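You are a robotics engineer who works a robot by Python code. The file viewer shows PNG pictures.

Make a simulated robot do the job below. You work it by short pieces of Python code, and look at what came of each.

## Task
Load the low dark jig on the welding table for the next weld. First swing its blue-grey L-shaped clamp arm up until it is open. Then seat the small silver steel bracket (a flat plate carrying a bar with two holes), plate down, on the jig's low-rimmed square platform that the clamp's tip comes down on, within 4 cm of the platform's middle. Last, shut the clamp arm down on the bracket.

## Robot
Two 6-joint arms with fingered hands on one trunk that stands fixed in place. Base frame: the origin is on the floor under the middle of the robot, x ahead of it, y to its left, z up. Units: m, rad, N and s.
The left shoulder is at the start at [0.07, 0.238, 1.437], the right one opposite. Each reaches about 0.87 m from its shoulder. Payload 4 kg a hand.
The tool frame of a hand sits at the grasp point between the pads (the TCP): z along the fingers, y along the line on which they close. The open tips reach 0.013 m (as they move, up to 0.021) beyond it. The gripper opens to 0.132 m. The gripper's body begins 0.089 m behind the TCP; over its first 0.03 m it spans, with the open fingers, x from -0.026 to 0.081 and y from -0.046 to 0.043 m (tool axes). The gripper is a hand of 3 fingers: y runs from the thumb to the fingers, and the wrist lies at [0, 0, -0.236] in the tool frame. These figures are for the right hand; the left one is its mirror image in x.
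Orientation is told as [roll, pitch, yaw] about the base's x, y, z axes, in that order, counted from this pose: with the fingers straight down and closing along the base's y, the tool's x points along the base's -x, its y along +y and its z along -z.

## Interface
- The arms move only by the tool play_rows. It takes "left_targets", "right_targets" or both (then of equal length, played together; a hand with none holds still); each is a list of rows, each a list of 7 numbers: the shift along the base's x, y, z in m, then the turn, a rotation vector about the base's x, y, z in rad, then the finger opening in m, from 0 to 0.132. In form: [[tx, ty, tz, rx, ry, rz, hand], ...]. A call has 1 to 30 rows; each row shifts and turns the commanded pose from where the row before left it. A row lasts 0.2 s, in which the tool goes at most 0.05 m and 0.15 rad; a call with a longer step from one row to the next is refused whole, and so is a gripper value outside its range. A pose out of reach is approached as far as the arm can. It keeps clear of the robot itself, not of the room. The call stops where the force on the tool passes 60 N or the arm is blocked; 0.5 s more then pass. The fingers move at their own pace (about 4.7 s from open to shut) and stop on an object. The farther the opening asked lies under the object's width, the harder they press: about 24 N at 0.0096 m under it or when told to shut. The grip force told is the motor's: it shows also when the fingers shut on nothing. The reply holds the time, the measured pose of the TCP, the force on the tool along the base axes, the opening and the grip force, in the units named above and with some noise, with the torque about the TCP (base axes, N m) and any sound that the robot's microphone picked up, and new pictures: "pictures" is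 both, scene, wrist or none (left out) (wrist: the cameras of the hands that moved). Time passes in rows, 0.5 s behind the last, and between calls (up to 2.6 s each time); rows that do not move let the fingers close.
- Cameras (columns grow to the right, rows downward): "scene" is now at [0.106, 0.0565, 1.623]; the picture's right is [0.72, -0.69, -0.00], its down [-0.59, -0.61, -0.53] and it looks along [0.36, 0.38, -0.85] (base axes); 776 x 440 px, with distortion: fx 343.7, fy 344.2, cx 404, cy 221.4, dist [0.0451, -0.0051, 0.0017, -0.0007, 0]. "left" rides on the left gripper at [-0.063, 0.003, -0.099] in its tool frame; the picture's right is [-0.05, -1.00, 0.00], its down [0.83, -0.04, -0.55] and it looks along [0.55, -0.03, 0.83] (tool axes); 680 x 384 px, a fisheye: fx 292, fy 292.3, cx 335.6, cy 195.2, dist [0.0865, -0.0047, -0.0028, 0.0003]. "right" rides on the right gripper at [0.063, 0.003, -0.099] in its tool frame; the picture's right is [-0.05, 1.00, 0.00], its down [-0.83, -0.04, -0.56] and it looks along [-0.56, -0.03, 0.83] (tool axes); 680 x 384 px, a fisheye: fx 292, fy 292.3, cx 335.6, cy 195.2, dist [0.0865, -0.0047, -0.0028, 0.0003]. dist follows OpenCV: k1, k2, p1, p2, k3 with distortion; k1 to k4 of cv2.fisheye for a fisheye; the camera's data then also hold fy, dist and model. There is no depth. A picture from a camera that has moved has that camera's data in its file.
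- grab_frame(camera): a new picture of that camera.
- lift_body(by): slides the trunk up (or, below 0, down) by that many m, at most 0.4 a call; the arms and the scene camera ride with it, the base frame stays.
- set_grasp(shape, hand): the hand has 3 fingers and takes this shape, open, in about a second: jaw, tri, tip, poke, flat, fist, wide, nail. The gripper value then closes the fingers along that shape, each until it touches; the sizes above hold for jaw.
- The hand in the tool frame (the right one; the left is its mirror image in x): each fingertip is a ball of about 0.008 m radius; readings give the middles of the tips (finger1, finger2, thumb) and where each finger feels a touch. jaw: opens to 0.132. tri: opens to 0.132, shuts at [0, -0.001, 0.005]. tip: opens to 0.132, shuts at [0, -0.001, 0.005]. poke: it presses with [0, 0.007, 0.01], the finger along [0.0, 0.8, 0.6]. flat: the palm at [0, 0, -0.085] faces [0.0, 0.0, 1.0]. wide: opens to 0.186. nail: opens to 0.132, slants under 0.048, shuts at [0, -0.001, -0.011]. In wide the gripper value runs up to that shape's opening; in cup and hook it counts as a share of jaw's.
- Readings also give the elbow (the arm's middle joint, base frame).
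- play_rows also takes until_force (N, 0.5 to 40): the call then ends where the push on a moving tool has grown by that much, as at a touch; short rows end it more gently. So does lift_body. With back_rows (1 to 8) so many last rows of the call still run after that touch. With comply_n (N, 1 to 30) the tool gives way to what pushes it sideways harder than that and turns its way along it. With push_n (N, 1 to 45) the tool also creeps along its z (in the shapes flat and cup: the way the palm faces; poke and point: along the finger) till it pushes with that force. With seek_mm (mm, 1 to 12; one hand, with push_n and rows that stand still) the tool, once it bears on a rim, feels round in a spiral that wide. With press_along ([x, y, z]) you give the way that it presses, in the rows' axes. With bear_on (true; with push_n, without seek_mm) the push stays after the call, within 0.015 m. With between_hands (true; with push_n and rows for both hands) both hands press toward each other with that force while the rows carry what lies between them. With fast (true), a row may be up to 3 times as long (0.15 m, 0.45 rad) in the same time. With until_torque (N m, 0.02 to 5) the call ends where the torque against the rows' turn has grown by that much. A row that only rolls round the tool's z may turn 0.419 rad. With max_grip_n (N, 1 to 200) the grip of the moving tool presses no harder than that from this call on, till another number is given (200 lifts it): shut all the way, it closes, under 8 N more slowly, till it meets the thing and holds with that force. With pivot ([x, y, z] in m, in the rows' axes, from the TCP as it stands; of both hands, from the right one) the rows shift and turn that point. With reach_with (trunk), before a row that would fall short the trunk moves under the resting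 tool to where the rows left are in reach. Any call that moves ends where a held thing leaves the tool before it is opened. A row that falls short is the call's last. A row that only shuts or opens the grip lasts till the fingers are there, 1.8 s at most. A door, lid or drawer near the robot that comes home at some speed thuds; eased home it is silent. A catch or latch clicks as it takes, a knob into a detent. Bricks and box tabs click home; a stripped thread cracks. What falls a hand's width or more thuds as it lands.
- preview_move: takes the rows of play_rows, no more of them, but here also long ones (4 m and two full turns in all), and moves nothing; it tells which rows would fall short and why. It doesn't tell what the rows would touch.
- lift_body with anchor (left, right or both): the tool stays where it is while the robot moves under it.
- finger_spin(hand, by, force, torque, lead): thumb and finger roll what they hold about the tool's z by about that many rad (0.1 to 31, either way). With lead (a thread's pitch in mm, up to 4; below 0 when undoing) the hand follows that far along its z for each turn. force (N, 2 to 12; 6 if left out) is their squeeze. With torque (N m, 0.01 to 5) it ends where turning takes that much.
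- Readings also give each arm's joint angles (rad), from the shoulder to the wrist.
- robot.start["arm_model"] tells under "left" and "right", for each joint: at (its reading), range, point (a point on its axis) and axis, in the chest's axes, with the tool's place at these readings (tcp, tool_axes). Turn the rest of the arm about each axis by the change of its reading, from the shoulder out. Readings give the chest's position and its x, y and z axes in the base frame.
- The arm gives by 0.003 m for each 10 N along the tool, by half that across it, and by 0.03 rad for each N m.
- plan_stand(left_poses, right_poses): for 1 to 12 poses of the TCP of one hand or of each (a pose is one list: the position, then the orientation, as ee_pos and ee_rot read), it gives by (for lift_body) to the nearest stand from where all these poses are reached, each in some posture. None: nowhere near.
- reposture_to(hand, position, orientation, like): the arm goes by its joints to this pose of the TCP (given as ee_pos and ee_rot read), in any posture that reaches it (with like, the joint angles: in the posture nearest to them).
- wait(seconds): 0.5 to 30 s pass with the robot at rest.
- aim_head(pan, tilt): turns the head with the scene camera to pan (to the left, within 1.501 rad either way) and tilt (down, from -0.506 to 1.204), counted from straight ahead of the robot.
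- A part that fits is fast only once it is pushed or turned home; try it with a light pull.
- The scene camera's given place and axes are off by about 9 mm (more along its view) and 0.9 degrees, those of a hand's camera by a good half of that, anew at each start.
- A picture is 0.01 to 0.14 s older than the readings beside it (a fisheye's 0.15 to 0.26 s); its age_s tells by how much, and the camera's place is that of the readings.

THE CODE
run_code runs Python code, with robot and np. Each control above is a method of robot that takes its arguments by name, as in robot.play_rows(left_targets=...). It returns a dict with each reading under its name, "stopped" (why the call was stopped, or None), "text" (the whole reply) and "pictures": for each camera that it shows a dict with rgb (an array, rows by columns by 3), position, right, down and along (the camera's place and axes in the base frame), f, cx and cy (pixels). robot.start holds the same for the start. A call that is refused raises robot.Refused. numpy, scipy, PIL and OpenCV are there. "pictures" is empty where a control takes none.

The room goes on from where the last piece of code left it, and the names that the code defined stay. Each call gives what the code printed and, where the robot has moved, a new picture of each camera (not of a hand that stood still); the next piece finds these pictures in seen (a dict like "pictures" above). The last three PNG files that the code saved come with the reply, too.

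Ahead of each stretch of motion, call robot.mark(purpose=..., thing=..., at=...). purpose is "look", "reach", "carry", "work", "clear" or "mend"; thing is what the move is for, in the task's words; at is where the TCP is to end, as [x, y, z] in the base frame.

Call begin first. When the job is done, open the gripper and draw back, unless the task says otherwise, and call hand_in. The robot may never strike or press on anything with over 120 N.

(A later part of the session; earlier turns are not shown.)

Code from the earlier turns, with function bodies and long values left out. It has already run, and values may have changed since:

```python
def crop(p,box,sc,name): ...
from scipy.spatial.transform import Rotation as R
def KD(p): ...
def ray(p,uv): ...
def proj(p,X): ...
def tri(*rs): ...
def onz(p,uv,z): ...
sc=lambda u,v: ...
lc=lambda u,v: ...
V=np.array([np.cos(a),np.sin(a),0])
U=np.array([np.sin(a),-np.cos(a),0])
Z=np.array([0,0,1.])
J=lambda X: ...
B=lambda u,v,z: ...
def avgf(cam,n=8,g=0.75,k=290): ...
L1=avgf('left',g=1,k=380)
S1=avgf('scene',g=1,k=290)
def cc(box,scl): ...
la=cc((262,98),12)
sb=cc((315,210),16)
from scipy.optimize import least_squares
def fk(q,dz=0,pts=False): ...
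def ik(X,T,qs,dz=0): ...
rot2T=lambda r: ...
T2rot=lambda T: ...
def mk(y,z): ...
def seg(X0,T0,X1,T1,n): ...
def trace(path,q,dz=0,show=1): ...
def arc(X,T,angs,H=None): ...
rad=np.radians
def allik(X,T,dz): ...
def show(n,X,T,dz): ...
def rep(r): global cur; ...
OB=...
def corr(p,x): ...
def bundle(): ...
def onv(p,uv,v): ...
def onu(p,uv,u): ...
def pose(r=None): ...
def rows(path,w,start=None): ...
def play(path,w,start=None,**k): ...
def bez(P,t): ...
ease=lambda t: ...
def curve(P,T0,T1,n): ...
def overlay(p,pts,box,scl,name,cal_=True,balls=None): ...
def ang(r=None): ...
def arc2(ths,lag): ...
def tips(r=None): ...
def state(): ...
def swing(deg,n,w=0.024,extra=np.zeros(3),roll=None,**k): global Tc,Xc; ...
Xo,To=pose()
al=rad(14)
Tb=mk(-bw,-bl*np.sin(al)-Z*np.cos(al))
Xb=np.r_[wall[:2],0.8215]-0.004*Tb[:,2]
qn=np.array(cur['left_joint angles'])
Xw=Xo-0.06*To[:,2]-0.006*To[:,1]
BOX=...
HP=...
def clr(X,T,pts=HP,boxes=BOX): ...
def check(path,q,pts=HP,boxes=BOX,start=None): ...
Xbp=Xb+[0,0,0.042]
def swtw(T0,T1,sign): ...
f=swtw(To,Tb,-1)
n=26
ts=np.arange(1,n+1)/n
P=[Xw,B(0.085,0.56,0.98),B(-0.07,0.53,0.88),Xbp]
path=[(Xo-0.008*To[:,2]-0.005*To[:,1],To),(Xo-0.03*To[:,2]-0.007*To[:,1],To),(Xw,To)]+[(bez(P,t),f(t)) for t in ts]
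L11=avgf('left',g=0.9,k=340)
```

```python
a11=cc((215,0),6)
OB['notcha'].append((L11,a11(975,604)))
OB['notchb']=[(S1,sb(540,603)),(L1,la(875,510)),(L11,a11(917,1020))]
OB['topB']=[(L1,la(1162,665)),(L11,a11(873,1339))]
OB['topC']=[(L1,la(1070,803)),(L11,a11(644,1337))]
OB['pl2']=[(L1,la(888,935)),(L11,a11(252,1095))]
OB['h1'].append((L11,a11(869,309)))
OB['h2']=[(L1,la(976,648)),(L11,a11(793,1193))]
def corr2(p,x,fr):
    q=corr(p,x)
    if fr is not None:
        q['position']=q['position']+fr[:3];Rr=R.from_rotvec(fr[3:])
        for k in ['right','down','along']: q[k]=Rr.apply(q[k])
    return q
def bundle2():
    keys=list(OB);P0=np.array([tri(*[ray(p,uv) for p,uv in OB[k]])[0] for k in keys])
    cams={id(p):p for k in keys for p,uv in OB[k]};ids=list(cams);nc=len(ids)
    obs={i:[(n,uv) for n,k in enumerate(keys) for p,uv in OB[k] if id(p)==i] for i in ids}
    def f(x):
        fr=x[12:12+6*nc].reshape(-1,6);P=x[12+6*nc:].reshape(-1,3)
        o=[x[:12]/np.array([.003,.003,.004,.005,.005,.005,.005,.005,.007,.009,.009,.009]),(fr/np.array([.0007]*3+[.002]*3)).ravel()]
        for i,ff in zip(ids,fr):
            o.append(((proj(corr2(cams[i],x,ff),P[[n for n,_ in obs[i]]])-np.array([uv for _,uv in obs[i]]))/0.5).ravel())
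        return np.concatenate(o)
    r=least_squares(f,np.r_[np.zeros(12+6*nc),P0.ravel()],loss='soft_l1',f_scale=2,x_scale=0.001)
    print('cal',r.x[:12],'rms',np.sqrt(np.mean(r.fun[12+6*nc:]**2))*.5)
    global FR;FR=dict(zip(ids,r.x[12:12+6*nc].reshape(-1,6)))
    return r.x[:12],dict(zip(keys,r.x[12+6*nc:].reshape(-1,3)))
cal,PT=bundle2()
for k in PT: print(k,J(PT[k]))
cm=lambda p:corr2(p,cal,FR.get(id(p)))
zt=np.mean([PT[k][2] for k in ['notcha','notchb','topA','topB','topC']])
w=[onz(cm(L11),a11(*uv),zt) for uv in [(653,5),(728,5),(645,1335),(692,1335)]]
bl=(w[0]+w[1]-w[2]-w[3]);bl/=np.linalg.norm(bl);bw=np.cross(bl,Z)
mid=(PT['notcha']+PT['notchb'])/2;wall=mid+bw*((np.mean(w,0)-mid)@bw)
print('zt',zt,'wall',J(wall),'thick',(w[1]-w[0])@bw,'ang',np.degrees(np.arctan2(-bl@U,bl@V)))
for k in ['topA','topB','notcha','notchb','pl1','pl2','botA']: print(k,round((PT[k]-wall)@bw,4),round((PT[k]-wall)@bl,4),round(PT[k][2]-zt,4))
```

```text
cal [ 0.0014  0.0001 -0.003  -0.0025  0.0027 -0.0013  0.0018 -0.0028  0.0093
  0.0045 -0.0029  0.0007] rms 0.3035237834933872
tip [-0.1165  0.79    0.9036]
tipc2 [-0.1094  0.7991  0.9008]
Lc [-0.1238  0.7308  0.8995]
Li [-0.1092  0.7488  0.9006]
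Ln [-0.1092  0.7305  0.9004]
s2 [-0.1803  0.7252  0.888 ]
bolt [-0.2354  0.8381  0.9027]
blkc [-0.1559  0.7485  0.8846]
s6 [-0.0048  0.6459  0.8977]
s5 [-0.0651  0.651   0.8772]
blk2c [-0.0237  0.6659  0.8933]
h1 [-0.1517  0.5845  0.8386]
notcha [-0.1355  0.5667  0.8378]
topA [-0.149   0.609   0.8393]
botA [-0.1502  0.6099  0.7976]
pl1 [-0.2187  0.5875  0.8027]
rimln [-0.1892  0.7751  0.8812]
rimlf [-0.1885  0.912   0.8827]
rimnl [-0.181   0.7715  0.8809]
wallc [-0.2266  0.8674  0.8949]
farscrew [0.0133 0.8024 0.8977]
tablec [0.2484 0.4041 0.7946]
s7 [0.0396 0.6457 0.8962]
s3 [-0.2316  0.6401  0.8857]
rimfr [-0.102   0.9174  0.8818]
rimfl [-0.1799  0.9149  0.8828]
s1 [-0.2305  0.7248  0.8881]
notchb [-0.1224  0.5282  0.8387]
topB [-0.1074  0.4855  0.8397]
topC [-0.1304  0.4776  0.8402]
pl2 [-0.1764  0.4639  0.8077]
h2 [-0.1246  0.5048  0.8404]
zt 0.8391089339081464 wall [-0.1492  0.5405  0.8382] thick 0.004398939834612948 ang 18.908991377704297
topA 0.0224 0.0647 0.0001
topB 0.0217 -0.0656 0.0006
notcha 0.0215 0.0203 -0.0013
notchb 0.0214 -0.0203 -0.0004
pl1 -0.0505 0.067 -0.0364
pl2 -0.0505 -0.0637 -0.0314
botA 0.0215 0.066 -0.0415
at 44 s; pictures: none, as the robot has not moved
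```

```python
Tb=mk(-bw,-bl*np.sin(al)-Z*np.cos(al));Xb=np.r_[wall[:2],0.8228]-0.004*Tb[:,2]
X,T=pose()
r=play(seg(X,T,Xb,Tb,9),np.linspace(0.03,0.018,9),until_force=8);print(J(Xb),tips())
if not r['stopped'] and 'left_touch' not in r['text']:
    r=robot.play_rows(left_targets=[[0,0,0,0,0,0,0.0]]*2,max_grip_n=200);rep(r);print(tips())
```

```text
t 46.5 stop None J [-0.15    0.5404  0.8253] y [-0.947 -0.321  0.005] z [ 0.075 -0.236 -0.969] F [-0.4 -0.1  0.9] Tq [0.01 0.03 0.04] w 0.0182 g 0.1 q [-0.417, 0.986, 0.0, 1.546, 1.223, -1.267, 2.571]
    left_fingertips: [[-0.0119, 0.0172, 0.0041], [0.0116, 0.0168, 0.0047], [0.0005, -0.0172, 0.0042]]
    left joints allow a turn about the tool's z of: [5.585, -0.349]
[-0.1495  0.5414  0.8267] [[-0.1697  0.5448  0.8185]
 [-0.162   0.5233  0.8237]
 [-0.1333  0.5445  0.8213]]
t 47.9 stop None J [-0.1502  0.5402  0.8249] y [-0.947 -0.321  0.005] z [ 0.075 -0.236 -0.969] F [ 0.6 -1.2  0.2] Tq [-0.04 -0.   -0.02] w 0.0014 g 23.9 q [-0.417, 0.984, 0.0, 1.546, 1.22, -1.269, 2.571]
    left_mean force: [-0.55, 0.18, 0.07]
    left_fingertips: [[-0.0116, 0.0075, 0.0049], [0.0117, 0.0086, 0.0051], [0.0, -0.0073, 0.003]]
    left_touch: [[-0.011, 0.0021, 0.0048], [0.0118, 0.003, 0.0049], [0.0009, -0.0017, 0.0024]]
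    left joints allow a turn about the tool's z of: [5.585, -0.349]
[[-0.1606  0.5473  0.8173]
 [-0.1543  0.5255  0.8229]
 [-0.1431  0.5418  0.822 ]]
at 48 s; pictures: scene, left
```

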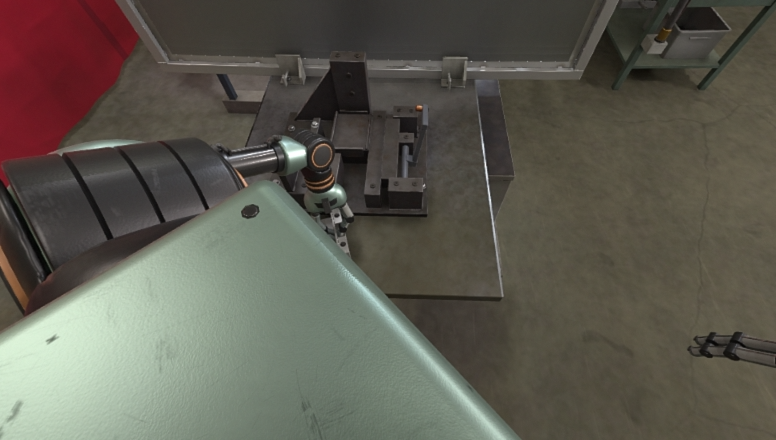

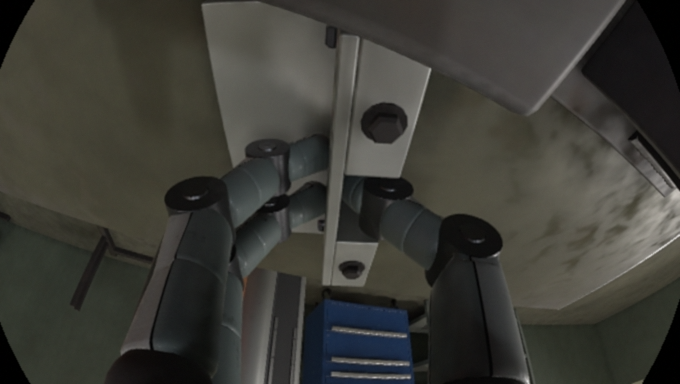

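```python
L12=avgf('left',g=0.9,k=340);r12=cur
Xg2=B(-0.1501,0.5404,0.8252);Tg2=pose()[1]
zb=0.797
BR=np.array([Tg2.T@(np.r_[wall[:2],zb+h]+a_*bw+b_*bl-Xg2) for a_,b_,h in [(.022,.0655,0),(.022,-.0655,0),(-.0505,-.0655,0),(-.0505,.0655,0),(.022,0,0),(-.0505,0,0)]])
yawb=np.arctan2(-bl@U,bl@V);tot=-(np.pi+yawb)
uc=-0.1422;vc=0.8438
Xpl=B(uc-0.0143,vc,0.8715+0.8252-zb);Xpp=Xpl+B(0,-0.004,0.03)
Xl=Xg2+B(0.006,-0.008,0.025)
n=30;ts=np.arange(1,n+1)/n
P=[Xl,B(-0.075,0.51,0.90),B(-0.03,0.56,0.97),B(-0.11,0.68,1.0),B(-0.157,0.81,0.975),Xpp]
lift=seg(Xg2,Tg2,Xl,Tg2,4)
carry=[(bez(P,t),R.from_rotvec(Z*tot*min(1,t/0.84)).as_matrix()@Tg2) for t in ts]
bx={k:v for k,v in BOX.items() if k!='table'}
q=check(lift+carry,np.array(cur['left_joint angles']),np.r_[HP,BR],bx)
print(robot.preview_move(left_targets=rows(lift[-1:]+carry[1:],0))['text'])
```

```text
0 [-0.149  0.538  0.831] [-0.42  0.99  1.56  1.23 -1.28  2.58] 0.0 (0.004, 'base') 0.007 0.0
1 [-0.147  0.536  0.838] [-0.44  1.02  1.59  1.25 -1.26  2.61] 0.0 (0.007, 'base') 0.007 0.0
2 [-0.146  0.534  0.844] [-0.46  1.05  1.61  1.27 -1.25  2.63] 0.0 (0.011, 'base') 0.007 0.0
3 [-0.144  0.532  0.85 ] [-0.48  1.08  1.64  1.29 -1.24  2.65] 0.0 (0.017, 'base') 0.007 0.0
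4 [-0.133  0.529  0.859] [-0.43  1.05  1.68  1.23 -1.33  2.57] 0.0 (0.027, 'base') 0.014 0.138
5 [-0.122  0.528  0.868] [-0.38  1.01  1.7   1.17 -1.42  2.47] 0.0 (0.021, 'big') 0.014 0.138
6 [-0.113  0.528  0.877] [-0.33  0.97  1.73  1.12 -1.51  2.37] 0.0 (0.014, 'big') 0.013 0.138
7 [-0.104  0.53   0.886] [-0.27  0.94  1.75  1.06 -1.6   2.26] 0.0 (0.02, 'big') 0.013 0.138
8 [-0.097  0.534  0.895] [-0.22  0.9   1.76  1.   -1.68  2.14] 0.0 (0.033, 'long') 0.012 0.138
9 [-0.091  0.538  0.904] [-0.18  0.87  1.77  0.95 -1.75  2.01] 0.0 (0.016, 'long') 0.012 0.138
10 [-0.086  0.545  0.912] [-0.13  0.84  1.78  0.9  -1.82  1.87] 0.0 (0.007, 'long') 0.012 0.138
11 [-0.082  0.552  0.921] [-0.1   0.81  1.78  0.84 -1.87  1.73] 0.0 (0.015, 'long') 0.012 0.138
12 [-0.08   0.561  0.929] [-0.06  0.8   1.78  0.8  -1.91  1.59] 0.0 (0.023, 'long') 0.012 0.138
13 [-0.079  0.571  0.936] [-0.03  0.79  1.78  0.76 -1.93  1.44] 0.0 (0.024, 'near') 0.013 0.138
14 [-0.079  0.582  0.943] [-0.01  0.78  1.78  0.72 -1.95  1.29] 0.0 (0.021, 'near') 0.013 0.138
15 [-0.08   0.595  0.949] [ 0.01  0.79  1.77  0.69 -1.95  1.14] 0.0 (0.024, 'near') 0.014 0.138
16 [-0.082  0.608  0.955] [ 0.03  0.8   1.76  0.67 -1.94  0.99] 0.0 (0.029, 'near') 0.015 0.138
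17 [-0.085  0.622  0.96 ] [ 0.04  0.82  1.75  0.66 -1.91  0.84] 0.0 (0.034, 'near') 0.015 0.138
18 [-0.089  0.637  0.964] [ 0.04  0.84  1.74  0.66 -1.88  0.69] 0.0 (0.039, 'near') 0.016 0.138
19 [-0.094  0.652  0.968] [ 0.04  0.87  1.72  0.66 -1.84  0.54] 0.0 (0.044, 'near') 0.016 0.138
20 [-0.099  0.668  0.97 ] [ 0.04  0.9   1.69  0.68 -1.79  0.39] 0.0 (0.048, 'near') 0.017 0.138
21 [-0.105  0.684  0.972] [ 0.04  0.94  1.66  0.7  -1.73  0.24] 0.0 (0.052, 'near') 0.017 0.138
22 [-0.111  0.7    0.973] [ 0.04  0.97  1.63  0.72 -1.66  0.08] 0.0 (0.055, 'near') 0.017 0.138
23 [-0.117  0.716  0.973] [ 0.04  0.99  1.59  0.74 -1.6  -0.08] 0.0 (0.057, 'big') 0.017 0.138
24 [-0.123  0.733  0.972] [ 0.04  1.01  1.54  0.77 -1.53 -0.24] 0.0 (0.058, 'big') 0.017 0.138
25 [-0.129  0.748  0.97 ] [ 0.06  1.02  1.48  0.8  -1.47 -0.42] 0.0 (0.055, 'big') 0.017 0.138
26 [-0.135  0.764  0.968] [ 0.08  1.03  1.41  0.82 -1.42 -0.61] 0.0 (0.052, 'big') 0.017 0.138
27 [-0.14   0.778  0.965] [ 0.11  1.02  1.34  0.85 -1.37 -0.81] 0.0 (0.049, 'big') 0.016 0.138
28 [-0.145  0.792  0.96 ] [ 0.15  1.01  1.26  0.87 -1.33 -1.02] 0.0 (0.044, 'big') 0.015 0.138
29 [-0.149  0.805  0.956] [ 0.21  0.98  1.17  0.84 -1.32 -1.11] 0.0 (0.039, 'big') 0.014 0.028
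30 [-0.152  0.816  0.95 ] [ 0.28  0.95  1.08  0.8  -1.32 -1.18] 0.0 (0.034, 'big') 0.013 0.0
31 [-0.155  0.826  0.944] [ 0.34  0.91  0.99  0.77 -1.3  -1.23] 0.0 (0.029, 'upright') 0.012 0.0
32 [-0.156  0.834  0.937] [ 0.4   0.89  0.91  0.73 -1.28 -1.28] 0.0 (0.021, 'upright') 0.011 0.0
33 [-0.156  0.84   0.93 ] [ 0.45  0.86  0.83  0.7  -1.26 -1.33] 0.0 (0.015, 'upright') 0.009 0.0
every row is in reach
left fingertips at the last pose, as now bent (base frame): [[0.488, 0.687, 0.923], [0.505, 0.703, 0.929], [0.485, 0.706, 0.928]]
at 48 s; pictures: scene
```

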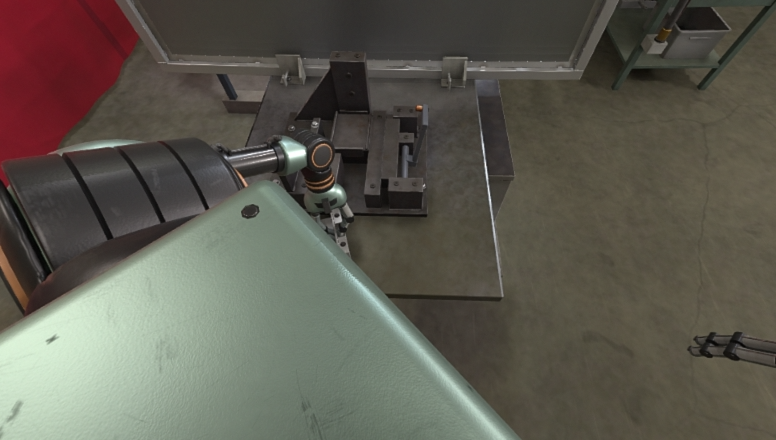

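```python
robot.mark(purpose='carry',thing='bracket',at=Xpl.tolist())
Xl=Xg2+B(0.014,-0.014,0.032)
lift=curve([Xg2,Xg2+B(0,0,0.02),Xl],Tg2,Tg2,5)
r=play(lift,0,start=(Xg2,Tg2));print(tips())
P=[Xl,B(-0.06,0.47,0.915),B(-0.02,0.52,0.98),B(-0.15,0.68,0.995),B(-0.157,0.80,0.975),Xpp+B(0,-0.003,0.004)]
carry=[(bez(P,t),R.from_rotvec(Z*tot*min(1,t/0.84)).as_matrix()@Tg2) for t in ts]
q=check(carry,np.array(cur['left_joint angles']),np.r_[HP,BR],bx)
```

```text
t 49.3 stop None J [-0.1356  0.5262  0.8568] y [-0.947 -0.321  0.001] z [ 0.078 -0.233 -0.969] F [ 0.3  1.  -6.8] Tq [-0.03 -0.    0.  ] w 0.0006 g 24.1 q [-0.515, 1.119, 0.0, 1.702, 1.304, -1.213, 2.709]
    left_fingertips: [[-0.0116, 0.0075, 0.0049], [0.0117, 0.0086, 0.0051], [0.0, -0.0073, 0.003]]
    left_touch: [[-0.0107, 0.0018, 0.0048], [0.0117, 0.0025, 0.0053], [-0.0002, -0.0022, 0.0035]]
    left joints allow a turn about the tool's z of: [5.585, -0.175]
[[-0.1459  0.5333  0.8492]
 [-0.1397  0.5115  0.8547]
 [-0.1284  0.5278  0.8539]]
0 [-0.124  0.518  0.867] [-0.46  1.07  1.74  1.24 -1.32  2.63] 0.0 (0.039, 'big') 0.017 0.138
1 [-0.113  0.512  0.877] [-0.42  1.04  1.78  1.18 -1.41  2.54] 0.0 (0.037, 'big') 0.016 0.138
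2 [-0.103  0.509  0.886] [-0.37  1.    1.82  1.13 -1.51  2.45] 0.0 (0.035, 'big') 0.014 0.138
3 [-0.094  0.508  0.896] [-0.32  0.95  1.85  1.07 -1.6   2.34] 0.0 (0.041, 'big') 0.013 0.138
4 [-0.087  0.509  0.905] [-0.27  0.91  1.87  1.02 -1.69  2.22] 0.0 (0.041, 'long') 0.012 0.138
5 [-0.082  0.512  0.914] [-0.23  0.88  1.88  0.97 -1.77  2.1 ] 0.0 (0.03, 'long') 0.011 0.138
6 [-0.078  0.517  0.922] [-0.19  0.85  1.89  0.92 -1.83  1.96] 0.0 (0.027, 'long') 0.011 0.138
7 [-0.076  0.524  0.93 ] [-0.15  0.83  1.9   0.87 -1.89  1.82] 0.0 (0.029, 'long') 0.011 0.138
8 [-0.075  0.533  0.938] [-0.12  0.81  1.9   0.83 -1.92  1.68] 0.0 (0.032, 'near') 0.012 0.138
9 [-0.076  0.544  0.945] [-0.1   0.81  1.89  0.8  -1.95  1.53] 0.0 (0.027, 'near') 0.013 0.138
10 [-0.078  0.556  0.951] [-0.08  0.82  1.89  0.77 -1.96  1.38] 0.0 (0.027, 'near') 0.014 0.138
11 [-0.081  0.569  0.956] [-0.06  0.83  1.88  0.75 -1.95  1.23] 0.0 (0.03, 'near') 0.015 0.138
12 [-0.085  0.584  0.961] [-0.05  0.85  1.87  0.74 -1.93  1.08] 0.0 (0.035, 'near') 0.016 0.138
13 [-0.09   0.6    0.965] [-0.05  0.88  1.85  0.74 -1.9   0.93] 0.0 (0.039, 'near') 0.017 0.138
14 [-0.096  0.616  0.968] [-0.05  0.92  1.83  0.74 -1.86  0.78] 0.0 (0.042, 'near') 0.018 0.138
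15 [-0.102  0.633  0.971] [-0.05  0.95  1.8   0.75 -1.8   0.63] 0.0 (0.045, 'near') 0.018 0.138
16 [-0.109  0.651  0.973] [-0.05  0.99  1.77  0.77 -1.74  0.48] 0.0 (0.047, 'near') 0.019 0.138
17 [-0.115  0.669  0.974] [-0.06  1.03  1.74  0.79 -1.67  0.32] 0.0 (0.049, 'near') 0.019 0.138
18 [-0.122  0.687  0.974] [-0.06  1.06  1.69  0.81 -1.61  0.16] 0.0 (0.053, 'near') 0.019 0.138
19 [-0.128  0.705  0.974] [-0.06  1.08  1.65  0.83 -1.54 -0.01] 0.0 (0.057, 'near') 0.019 0.138
20 [-0.134  0.722  0.973] [-0.05  1.1   1.59  0.85 -1.48 -0.18] 0.0 (0.057, 'big') 0.019 0.138
21 [-0.139  0.739  0.971] [-0.03  1.1   1.53  0.87 -1.42 -0.37] 0.0 (0.055, 'big') 0.018 0.138
22 [-0.144  0.755  0.969] [-0.    1.09  1.46  0.89 -1.37 -0.57] 0.0 (0.052, 'big') 0.017 0.138
23 [-0.148  0.771  0.965] [ 0.04  1.08  1.38  0.9  -1.34 -0.77] 0.0 (0.049, 'big') 0.016 0.138
24 [-0.151  0.785  0.962] [ 0.09  1.05  1.29  0.92 -1.31 -0.99] 0.0 (0.045, 'big') 0.015 0.138
25 [-0.153  0.799  0.957] [ 0.16  1.01  1.21  0.88 -1.31 -1.09] 0.0 (0.041, 'big') 0.014 0.028
26 [-0.155  0.811  0.952] [ 0.24  0.97  1.12  0.83 -1.31 -1.15] 0.0 (0.036, 'big') 0.013 0.0
27 [-0.156  0.821  0.946] [ 0.31  0.93  1.03  0.79 -1.3  -1.21] 0.0 (0.031, 'big') 0.012 0.0
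28 [-0.156  0.83   0.94 ] [ 0.37  0.9   0.95  0.75 -1.29 -1.26] 0.0 (0.025, 'upright') 0.011 0.0
29 [-0.156  0.837  0.934] [ 0.43  0.88  0.87  0.71 -1.27 -1.3 ] 0.0 (0.018, 'upright') 0.01 0.0
at 49 s; pictures: scene, left
```

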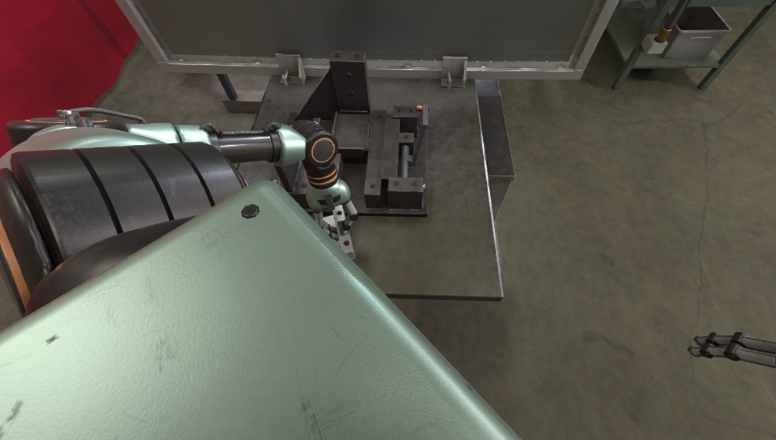

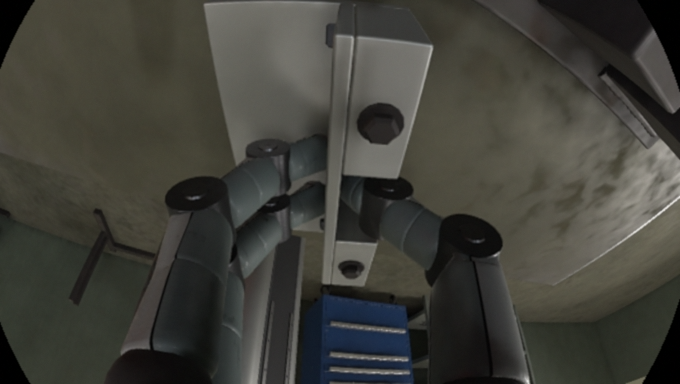

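```python
pv=robot.preview_move(left_targets=rows(carry,0,(Xl,Tg2)))['text'];print(pv)
if 'every row' in pv: r=play(carry,0,start=(Xl,Tg2))
```

```text
every row is in reach
left fingertips at the last pose, as now bent (base frame): [[0.486, 0.684, 0.927], [0.503, 0.701, 0.932], [0.483, 0.704, 0.931]]
t 56.4 stop None J [-0.1552  0.8375  0.9331] y [1.    0.003 0.   ] z [-0.001  0.243 -0.97 ] F [-0.5  0.1 -6.7] Tq [ 0.01  0.01 -0.04] w 0.0003 g 24.0 q [0.403, 0.887, 0.0, 0.911, 0.724, -1.286, -1.276]
    left_fingertips: [[-0.0116, 0.0075, 0.0049], [0.0117, 0.0086, 0.0051], [0.0, -0.0073, 0.003]]
    left_touch: [[-0.0107, 0.0027, 0.0048], [0.0118, 0.0026, 0.0044], [0.0003, -0.0021, 0.0035]]
    left joints allow a turn about the tool's z of: [1.571, -4.189]
at 56 s; pictures: scene, left
```

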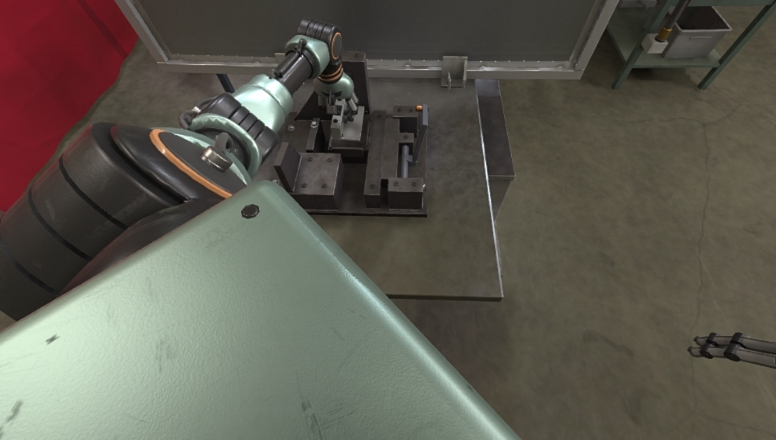

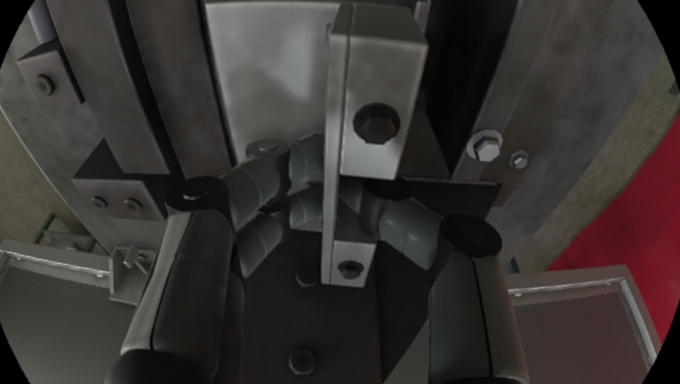

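```python
L13=avgf('left',g=0.7,k=400);S13=avgf('scene',g=0.8,k=320);r13=cur
X,T=pose()
rim=[B(u,v,0.8815) for u,v in [(-0.1895,0.7715),(-0.1895,0.9162),(-0.0945,0.9162),(-0.0945,0.7715),(-0.1895,0.7715)]]
brk=[X+T@BR[i] for i in [0,1,2,3,0]]
bp=[X+T@Tg2.T@(PT[k]-Xg2) for k in ['topA','topB','topC','notcha','notchb','h1','h2','pl1']]
overlay(L13,[rim,brk,PT['bolt'],PT['wallc'],PT['farscrew'],PT['rimln']]+bp,(20,0,540,300),3,'a.png')
overlay(S13,[rim,brk,PT['bolt'],PT['farscrew']]+bp,(305,85,395,170),12,'b.png')
print([J(x) for x in brk])
```

```text
[array([-0.1778,  0.7719,  0.9053]), array([-0.1786,  0.9029,  0.9047]), array([-0.1061,  0.9034,  0.9043]), array([-0.1053,  0.7724,  0.905 ]), array([-0.1778,  0.7719,  0.9053])]
at 56 s; pictures: a.png, b.png
```

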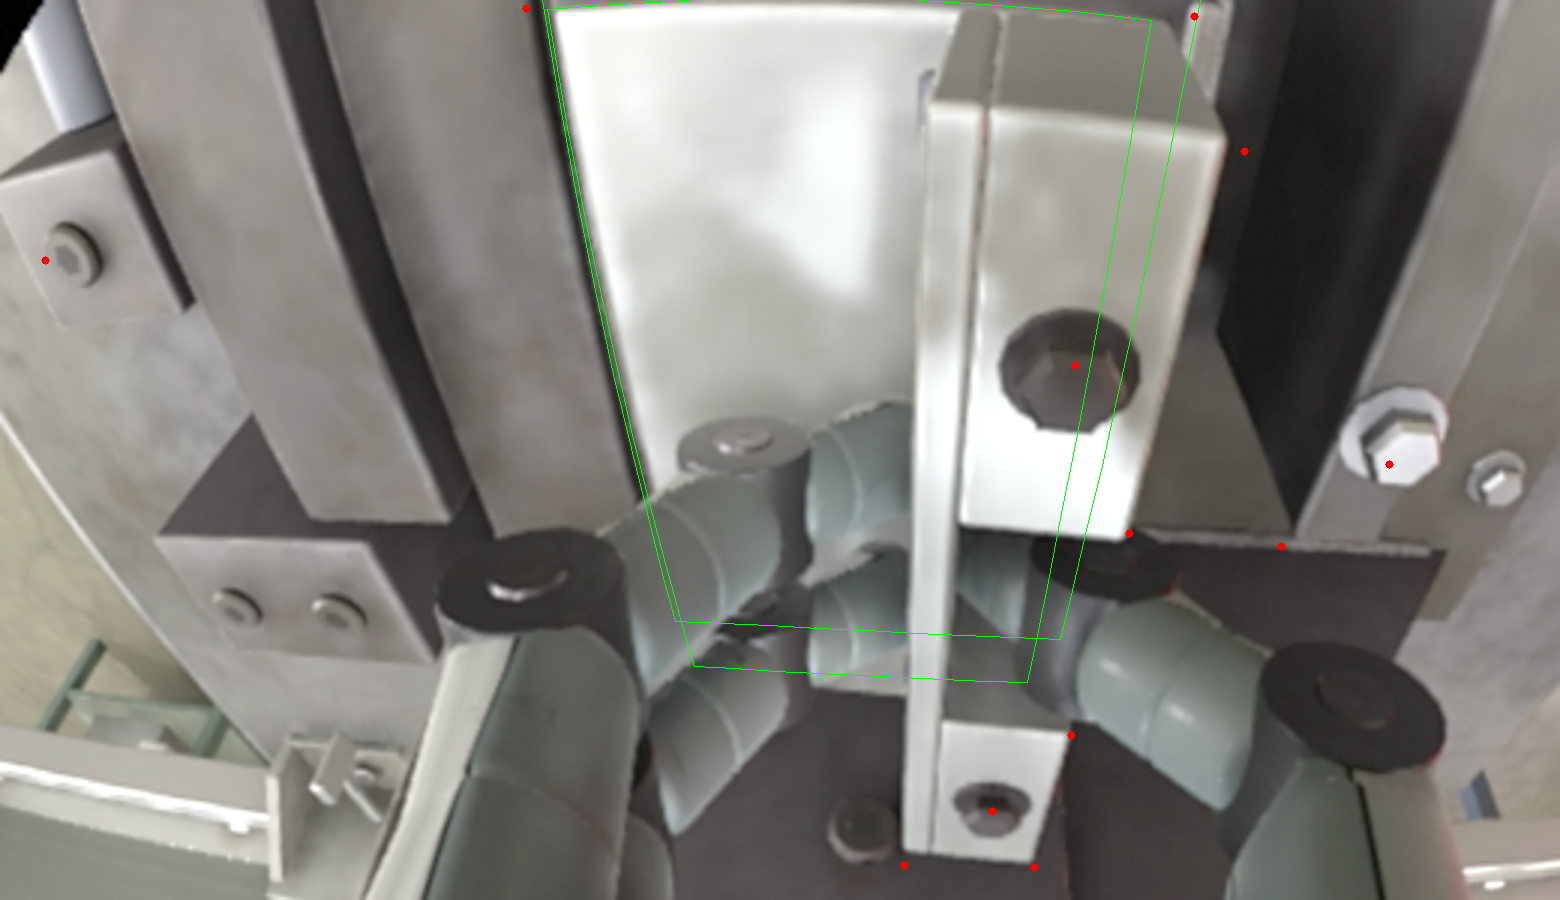

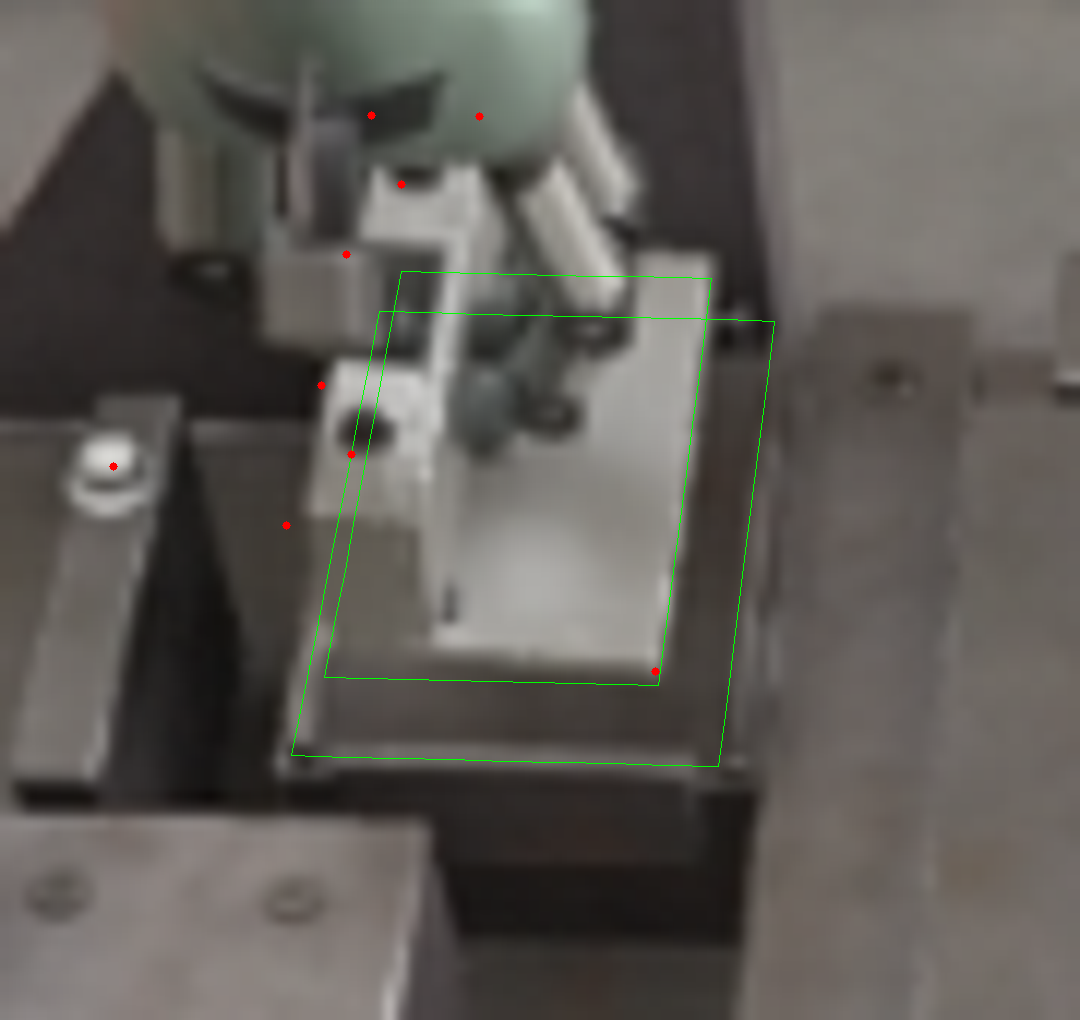

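```python
a13=cc((20,0),3);b13=cc((305,85),12)
for k,uv in {'bolt':(1403,455),'farscrew':(68,259),'wallc':(1294,538),'rimln':(1206,10)}.items(): OB[k].append((L13,a13(*uv)))
for k,uv in {'bolt':(110,457),'wallc':(183,398),'s1':(60,893),'s2':(296,900),'blkc':(430,822),'rimln':(292,745)}.items(): OB[k].append((S13,b13(*uv)))
OB['bbolt']=[(S1,sc(183,363)),(L1,lc(157,286)),(L13,a13(1502,485))]
for k,(l,s_) in {'c_topA':((1226,138),(308,514)),'c_notcha':((1121,540),(338,360)),'c_notchb':((1070,732),(360,238)),'c_h1':((1069,369),(365,430)),'c_pl1':((553,12),(661,662)),'c_topD':((930,103),(438,518))}.items(): OB[k]=[(L13,a13(*l)),(S13,b13(*s_))]
cal,PT=bundle2()
for k in ['tip','Lc','bolt','rimln','rimlf','rimnl','rimfr','rimfl','topA','topB','notcha','notchb','botA','pl1','h1']+[k for k in PT if k.startswith('c_')]: print(k,J(PT[k]))
print(FR[id(L13)],FR[id(S13)])
# bracket pose by its known shape
w0=(PT['notcha']+PT['notchb'])/2
mod={k:PT[k]-w0 for k in ['topA','topB','topC','notcha','notchb','h1','h2','pl1','botA']}
obl={'topA':(1226,138),'topB':(1033,862),'topC':(904,850),'notcha':(1121,540),'notchb':(1070,732),'h1':(1069,369),'h2':(992,803),'pl1':(553,12),'botA':(1158,22)}
obs_={'topA':(308,514),'notcha':(338,360),'notchb':(360,238),'h1':(365,430),'pl1':(661,662)}
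R0=R.from_rotvec(Z*tot)
def f(x):
    Rr=R.from_rotvec(x[3:])*R0
    return np.concatenate([proj(cm(L13),x[:3]+Rr.apply(mod[k]))[0]-a13(*uv) for k,uv in obl.items()]+[3*(proj(cm(S13),x[:3]+Rr.apply(mod[k]))[0]-b13(*uv)) for k,uv in obs_.items()])
rr=least_squares(f,np.r_[B(-.178,.837,.946),0,0,0]);print(rr.fun.round(1));print('notch edge mid',J(rr.x[:3]),'rot deg',np.degrees(J(rr.x[3:])))
```

```text
cal [ 0.0006  0.0016 -0.0036 -0.0028  0.0036 -0.0018  0.0008 -0.0028  0.0091
  0.0046 -0.0033 -0.0013] rms 0.3098700388079985
tip [-0.1179  0.7894  0.9043]
Lc [-0.1251  0.7301  0.9002]
bolt [-0.2373  0.8375  0.9032]
rimln [-0.1904  0.7746  0.8817]
rimlf [-0.1901  0.9115  0.8832]
rimnl [-0.1824  0.7708  0.8815]
rimfr [-0.1034  0.9169  0.8824]
rimfl [-0.1814  0.9143  0.8833]
topA [-0.15    0.6081  0.8403]
topB [-0.1081  0.4848  0.8414]
notcha [-0.1362  0.5658  0.8393]
notchb [-0.1231  0.5274  0.8403]
botA [-0.1513  0.609   0.7986]
pl1 [-0.2197  0.5865  0.8037]
h1 [-0.1524  0.5836  0.84  ]
c_topA [-0.175   0.7722  0.9506]
c_notcha [-0.1708  0.8042  0.9633]
c_notchb [-0.1779  0.8656  0.9437]
c_h1 [-0.1648  0.7916  0.956 ]
c_pl1 [-0.1064  0.7726  0.9104]
c_topD [-0.152   0.7722  0.9492]
[ 0.0001 -0.0003  0.0007 -0.0005  0.0001 -0.0008] [-0.      0.0001 -0.0001 -0.0002  0.0003  0.0002]
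[ 0.1  4.8  0.9  0.9  0.9  2.   0.8 -1.8  0.1  0.7 -1.4 -0.9  0.3  1.1
 -0.8 -1.8 -0.  -1.4 -0.4 -0.4 -0.2  2.8  0.   0.9  1.1  3.1  1.2  2.5]
notch edge mid [-0.1761  0.8385  0.9483] rot deg [-0.7859  3.9087  1.0379]
at 56 s; pictures: none, as the robot has not moved
```

```python
X,T=pose()
Xm=X+B(0.0003,0.0047,-0.014)
path=seg(X,T,Xm,T,3)+seg(Xm,T,Xm+[0,0,-0.027],T,9)
r=play(path,0,until_force=7);print(tips())
```

```text
t 59.6 stop stopped in row 12 (left hand): the force on the tool changed by as much as was asked; the commanded pose now lies on the row's line, as far along as the tool got J [-0.1546  0.8424  0.8977] y [1.    0.002 0.002] z [ 0.001  0.24  -0.971] F [-0.1 -0.6 -2. ] Tq [ 0.01 -0.08 -0.01] w 0.0003 g 23.7 q [0.504, 0.813, 0.0, 0.705, 0.653, -1.183, -1.372]
    left_fingertips: [[-0.0116, 0.0075, 0.0049], [0.0117, 0.0086, 0.0051], [0.0004, -0.0087, 0.0042]]
    left_touch: [[-0.0125, 0.0034, 0.0053], [0.0111, 0.002, 0.0048], [-0.0002, -0.0029, 0.004]]
    left joints allow a turn about the tool's z of: [1.571, -4.363]
    stopped in row 12 (left hand): the force on the tool changed by as much as was asked; the commanded pose now lies on the row's line, as far along as the tool got
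[[-0.147   0.8323  0.8902]
 [-0.146   0.855   0.8956]
 [-0.1633  0.8438  0.8937]]
at 60 s; pictures: scene, left
```

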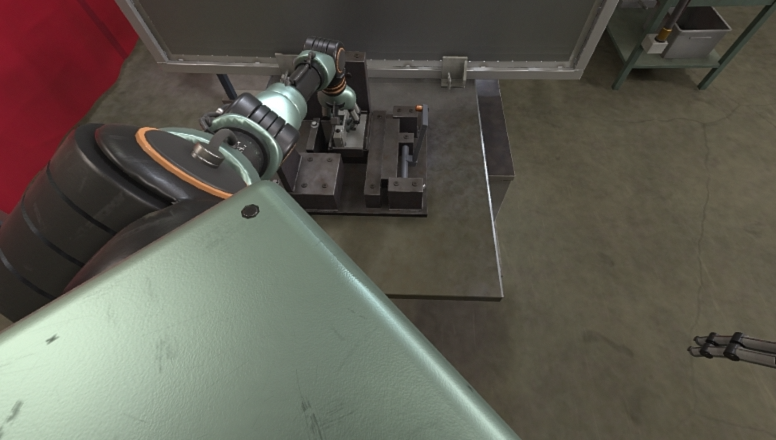

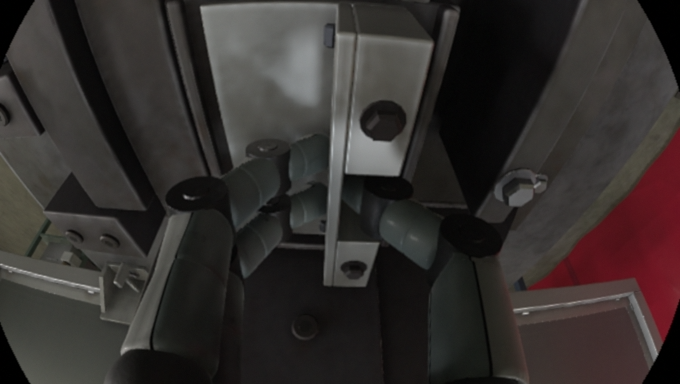

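```python
L14=avgf('left',g=0.7,k=400);r14=cur
X,T=pose()
BOX['bracket']=(-.18,-.152,.776,.91,.917)
Xo2=Xo-0.003*V-0.001*To[:,1]-0.009*np.array(np.cos(rad(14))*U-np.sin(rad(14))*Z)   # arm centred between thumb and fingers
Xw2=Xo2-0.045*To[:,2]
up=curve([X,X+B(0,-0.002,0.025),X+B(0,-0.01,0.045)],T,T,4)
f=swtw(T,To,0)
n=18;ts=np.arange(1,n+1)/n
P=[up[-1][0],B(-0.15,0.76,1.0),B(-0.06,0.64,1.0),B(0.085,0.63,1.0),Xw2]
go=[(bez(P,t),f(min(1,t/0.9))) for t in ts]
check(up+go,np.array(cur['left_joint angles']))
print(robot.preview_move(left_targets=rows(up+go,0.03))['text'])
crop(L14,(150,0,490,300),4,'a.png')
```

```text
swing 80.1535551767352 twist -5.609135273783535
0 [-0.155  0.841  0.908] [ 0.52  0.82  0.71  0.65 -1.2  -1.37] 0.0 (0.005, 'bracket') 0.01 0.0
1 [-0.155  0.839  0.921] [ 0.47  0.84  0.79  0.68 -1.25 -1.33] 0.0 (0.005, 'bracket') 0.014 0.0
2 [-0.155  0.835  0.934] [ 0.43  0.87  0.87  0.71 -1.28 -1.3 ] 0.0 (0.013, 'bracket') 0.013 0.0
3 [-0.155  0.832  0.943] [ 0.41  0.89  0.92  0.73 -1.31 -1.27] 0.0 (0.021, 'bracket') 0.009 0.0
4 [-0.152  0.816  0.954] [ 0.19  0.97  1.19  0.77 -1.27 -1.06] 0.0 (0.033, 'bracket') 0.021 0.087
5 [-0.146  0.798  0.964] [ 0.02  1.05  1.4   0.75 -1.22 -0.86] 0.0 (0.044, 'bracket') 0.021 0.087
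6 [-0.138  0.779  0.972] [-0.12  1.11  1.57  0.68 -1.18 -0.65] 0.0 (0.053, 'bracket') 0.022 0.087
7 [-0.127  0.76   0.979] [-0.21  1.13  1.71  0.55 -1.2  -0.48] 0.0 (0.062, 'bracket') 0.023 0.087
8 [-0.114  0.742  0.984] [-0.25  1.09  1.82  0.39 -1.26 -0.37] 0.0 (0.075, 'bracket') 0.023 0.087
9 [-0.098  0.725  0.989] [-0.24  0.97  1.91  0.2  -1.35 -0.35] 0.0 (0.069, 'clampB') 0.023 0.087
10 [-0.081  0.71   0.992] [-0.23  0.82  1.96 -0.02 -1.42 -0.39] 0.0 (0.057, 'clampB') 0.023 0.087
11 [-0.063  0.696  0.994] [-0.2   0.64  1.99 -0.25 -1.44 -0.47] 0.0 (0.052, 'clampB') 0.023 0.087
12 [-0.044  0.684  0.996] [-0.18  0.46  1.99 -0.49 -1.4  -0.53] 0.0 (0.057, 'clampB') 0.023 0.087
13 [-0.025  0.674  0.998] [-0.17  0.3   1.96 -0.71 -1.33 -0.56] 0.0 (0.048, 'clampB') 0.022 0.087
14 [-0.005  0.667  0.998] [-0.15  0.17  1.91 -0.91 -1.25 -0.54] 0.0 (0.045, 'clampB') 0.02 0.087
15 [0.013 0.664 0.999] [-0.12  0.07  1.83 -1.11 -1.18 -0.48] 0.0 (0.047, 'clampB') 0.019 0.087
16 [0.03  0.663 0.999] [-0.09 -0.    1.74 -1.29 -1.13 -0.38] 0.0 (0.049, 'clampB') 0.017 0.087
17 [0.046 0.665 0.999] [-0.05 -0.04  1.64 -1.45 -1.1  -0.26] 0.0 (0.047, 'clampB') 0.015 0.087
18 [0.058 0.671 0.999] [-0.   -0.06  1.52 -1.6  -1.11 -0.13] 0.0 (0.046, 'clampB') 0.014 0.087
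19 [0.067 0.679 0.999] [ 0.06 -0.05  1.39 -1.73 -1.13 -0.  ] 0.0 (0.042, 'clampB') 0.013 0.087
20 [0.072 0.692 0.998] [ 0.1  -0.04  1.32 -1.74 -1.14  0.03] 0.0 (0.036, 'clampB') 0.013 0.017
21 [0.072 0.707 0.998] [ 0.14 -0.01  1.28 -1.72 -1.13  0.04] 0.0 (0.025, 'clampB') 0.016 0.0
every row is in reach
left fingertips at the last pose, as now bent (base frame): [[0.562, 0.447, 0.984], [0.565, 0.444, 1.008], [0.549, 0.451, 0.998]]
at 60 s; pictures: scene, a.png
```

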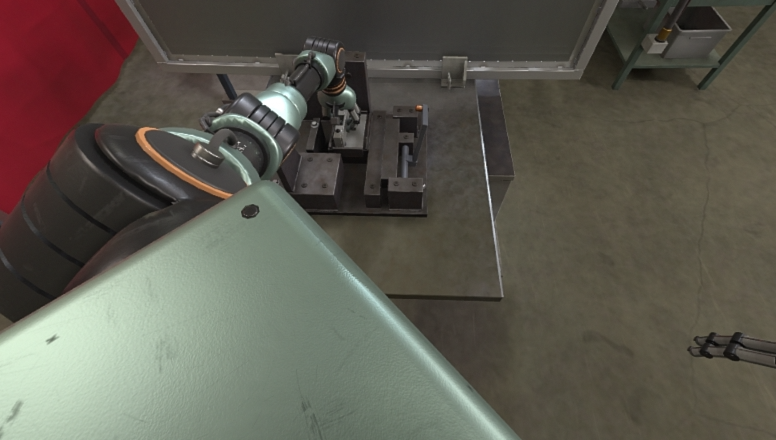

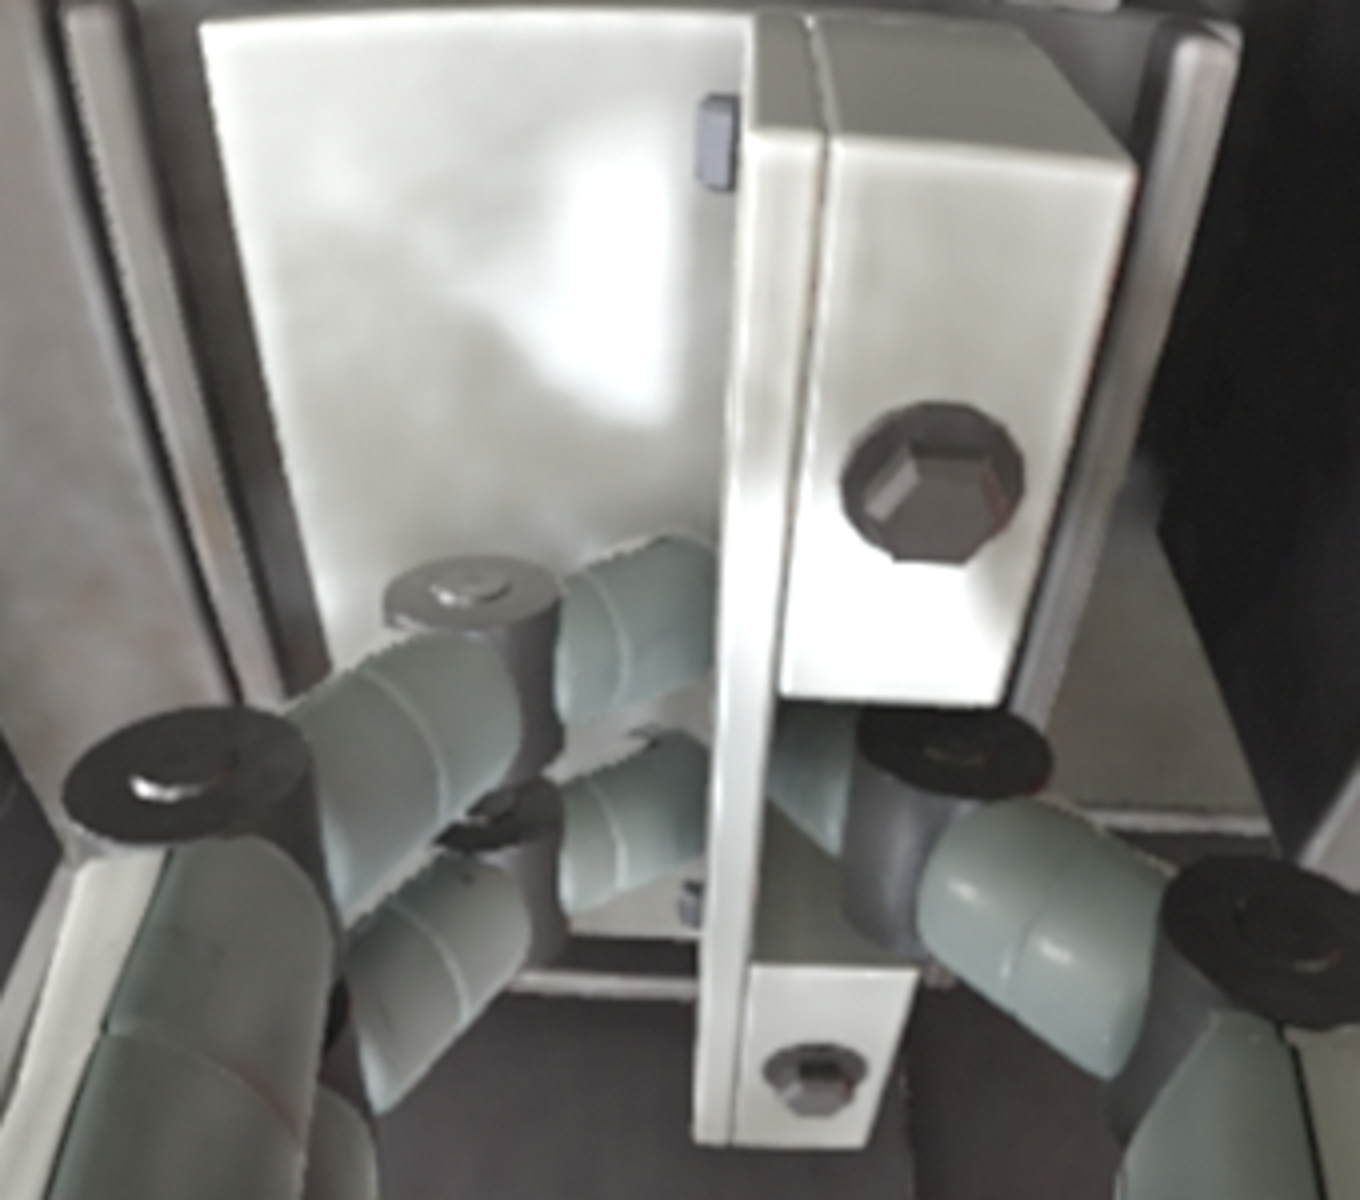

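```python
Xo2=Xo-0.003*V-0.0083*(np.cos(rad(14))*U-np.sin(rad(14))*Z);Xw2=Xo2-0.045*To[:,2]
P[-1]=Xw2;go=[(bez(P,t),f(min(1,t/0.9))) for t in ts]
robot.mark(purpose='clear',thing='bracket',at=up[-1][0].tolist())
r=robot.play_rows(left_targets=[[0,0,0,0,0,0,0.019]]);rep(r)
if 'left_touch' not in r['text']:
    robot.mark(purpose='reach',thing='clamp arm',at=Xo2.tolist())
    r=play(up+go,[0.019]*2+[0.032]*20,start=(X,T));print(J(Xw2))
```

```text
t 61.8 stop None J [-0.1549  0.8402  0.8977] y [1.    0.003 0.   ] z [-0.001  0.24  -0.971] F [-0.1 -0.8 -1.2] Tq [-0.04 -0.02  0.02] w 0.0173 g 0.0 q [0.501, 0.813, 0.0, 0.712, 0.653, -1.185, -1.368]
    left_mean force: [0.1, -0.04, -1.0]
    left_fingertips: [[-0.0115, 0.0165, 0.007], [0.012, 0.0166, 0.0053], [0.0, -0.0183, 0.0036]]
    left joints allow a turn about the tool's z of: [1.571, -4.363]
t 67.2 stop None J [0.0742 0.7062 0.9961] y [ 0.929  0.334 -0.16 ] z [-0.329  0.943  0.055] F [ 0.1  0.6 -0.4] Tq [-0.    0.01  0.02] w 0.0311 g 0.0 q [0.131, -0.016, 0.0, 1.283, -1.723, -1.134, 0.042]
    left_fingertips: [[-0.0116, 0.0242, 0.0061], [0.0117, 0.0236, 0.0048], [-0.0004, -0.0259, 0.0036]]
    left joints allow a turn about the tool's z of: [2.967, -2.967]
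[0.0733 0.7076 0.9977]
at 67 s; pictures: scene, left
```

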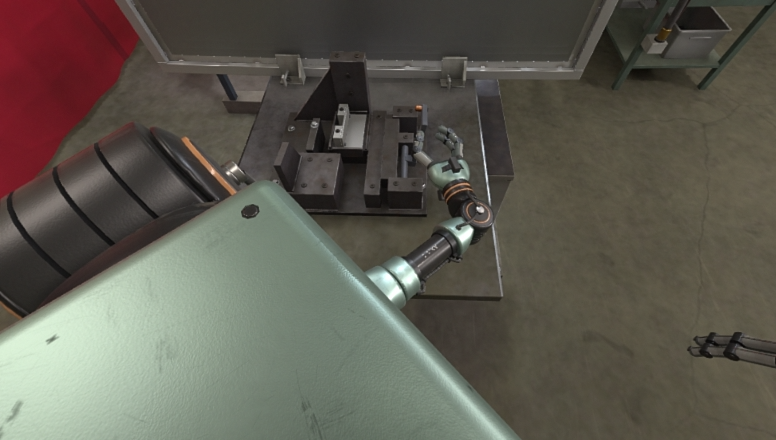

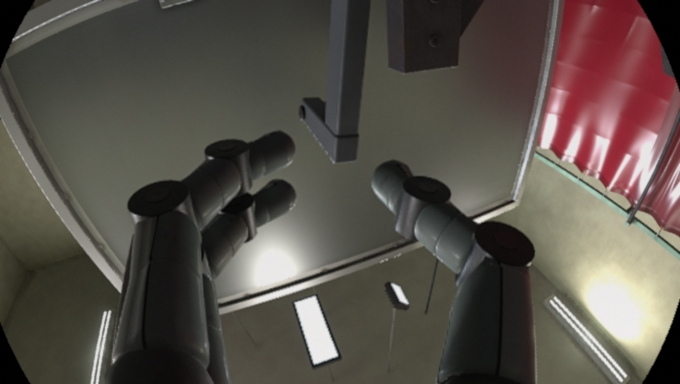

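```python
S15=avgf('scene',g=0.8,k=320)
X,T=pose()
r=play(curve([X,Xo2],T,To,5),[0.03,0.027,0.024,0.021,0.018]);state()
Xc,Tc=Xo2.copy(),To.copy()
if not r['stopped'] and np.linalg.norm(r['left_contact_force'])<5:
    robot.mark(purpose='work',thing='clamp arm',at=arc(Xc,Tc,[rad(-100)])[0][0].tolist())
    r=swing(-62,16,w=0.018)
```

```text
t 68.6 stop None J [0.0576 0.7482 1.0029] y [ 0.929  0.334 -0.157] z [-0.33   0.943  0.054] F [ 0.8 -4.6 -0.4] Tq [-0.05 -0.05 -0.05] w 0.0189 g 5.5 q [0.197, 0.075, 0.0, 1.211, -1.641, -1.103, 0.052]
    left_fingertips: [[-0.0117, 0.0151, 0.0033], [0.0122, 0.0104, 0.0015], [0.0002, -0.0124, 0.0018]]
    left_touch: [[-0.0114, 0.0089, 0.0048], [0.0038, 0.0083, 0.0028], [0.0001, -0.0065, 0.0]]
    left joints allow a turn about the tool's z of: [2.967, -2.967]
  thumb ang 104.8 r 0.1315 v 0.7457 | Ft 0.9 Fr -0.2 Fv -4.6 | hand roll 99.6
t 70.0 stop stopped in row 3 (left hand): the held thing left the tool; the commanded pose is now the measured one J [0.0369 0.7512 1.0064] y [0.945 0.327 0.003] z [-0.327  0.945 -0.006] F [ 2.7  0.  -0.1] Tq [-0.03 -0.05 -0.04] w 0.0183 g 0.1 q [0.136, 0.117, 0.0, 1.351, -1.491, -1.087, 0.096]
    left_fingertips: [[-0.0119, 0.02, 0.0062], [0.0124, 0.0174, 0.0051], [0.0001, -0.0181, 0.0034]]
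    left_touch: [[-0.0112, 0.0128, 0.0072], -, -]
    left joints allow a turn about the tool's z of: [2.967, -2.793]
    stopped in row 3 (left hand): the held thing left the tool; the commanded pose is now the measured one
  thumb ang 93.0 r 0.1286 v 0.7485 | Ft 2.7 Fr 0.0 Fv 0.0 | hand roll 89.8
at 70 s; pictures: scene, left
```

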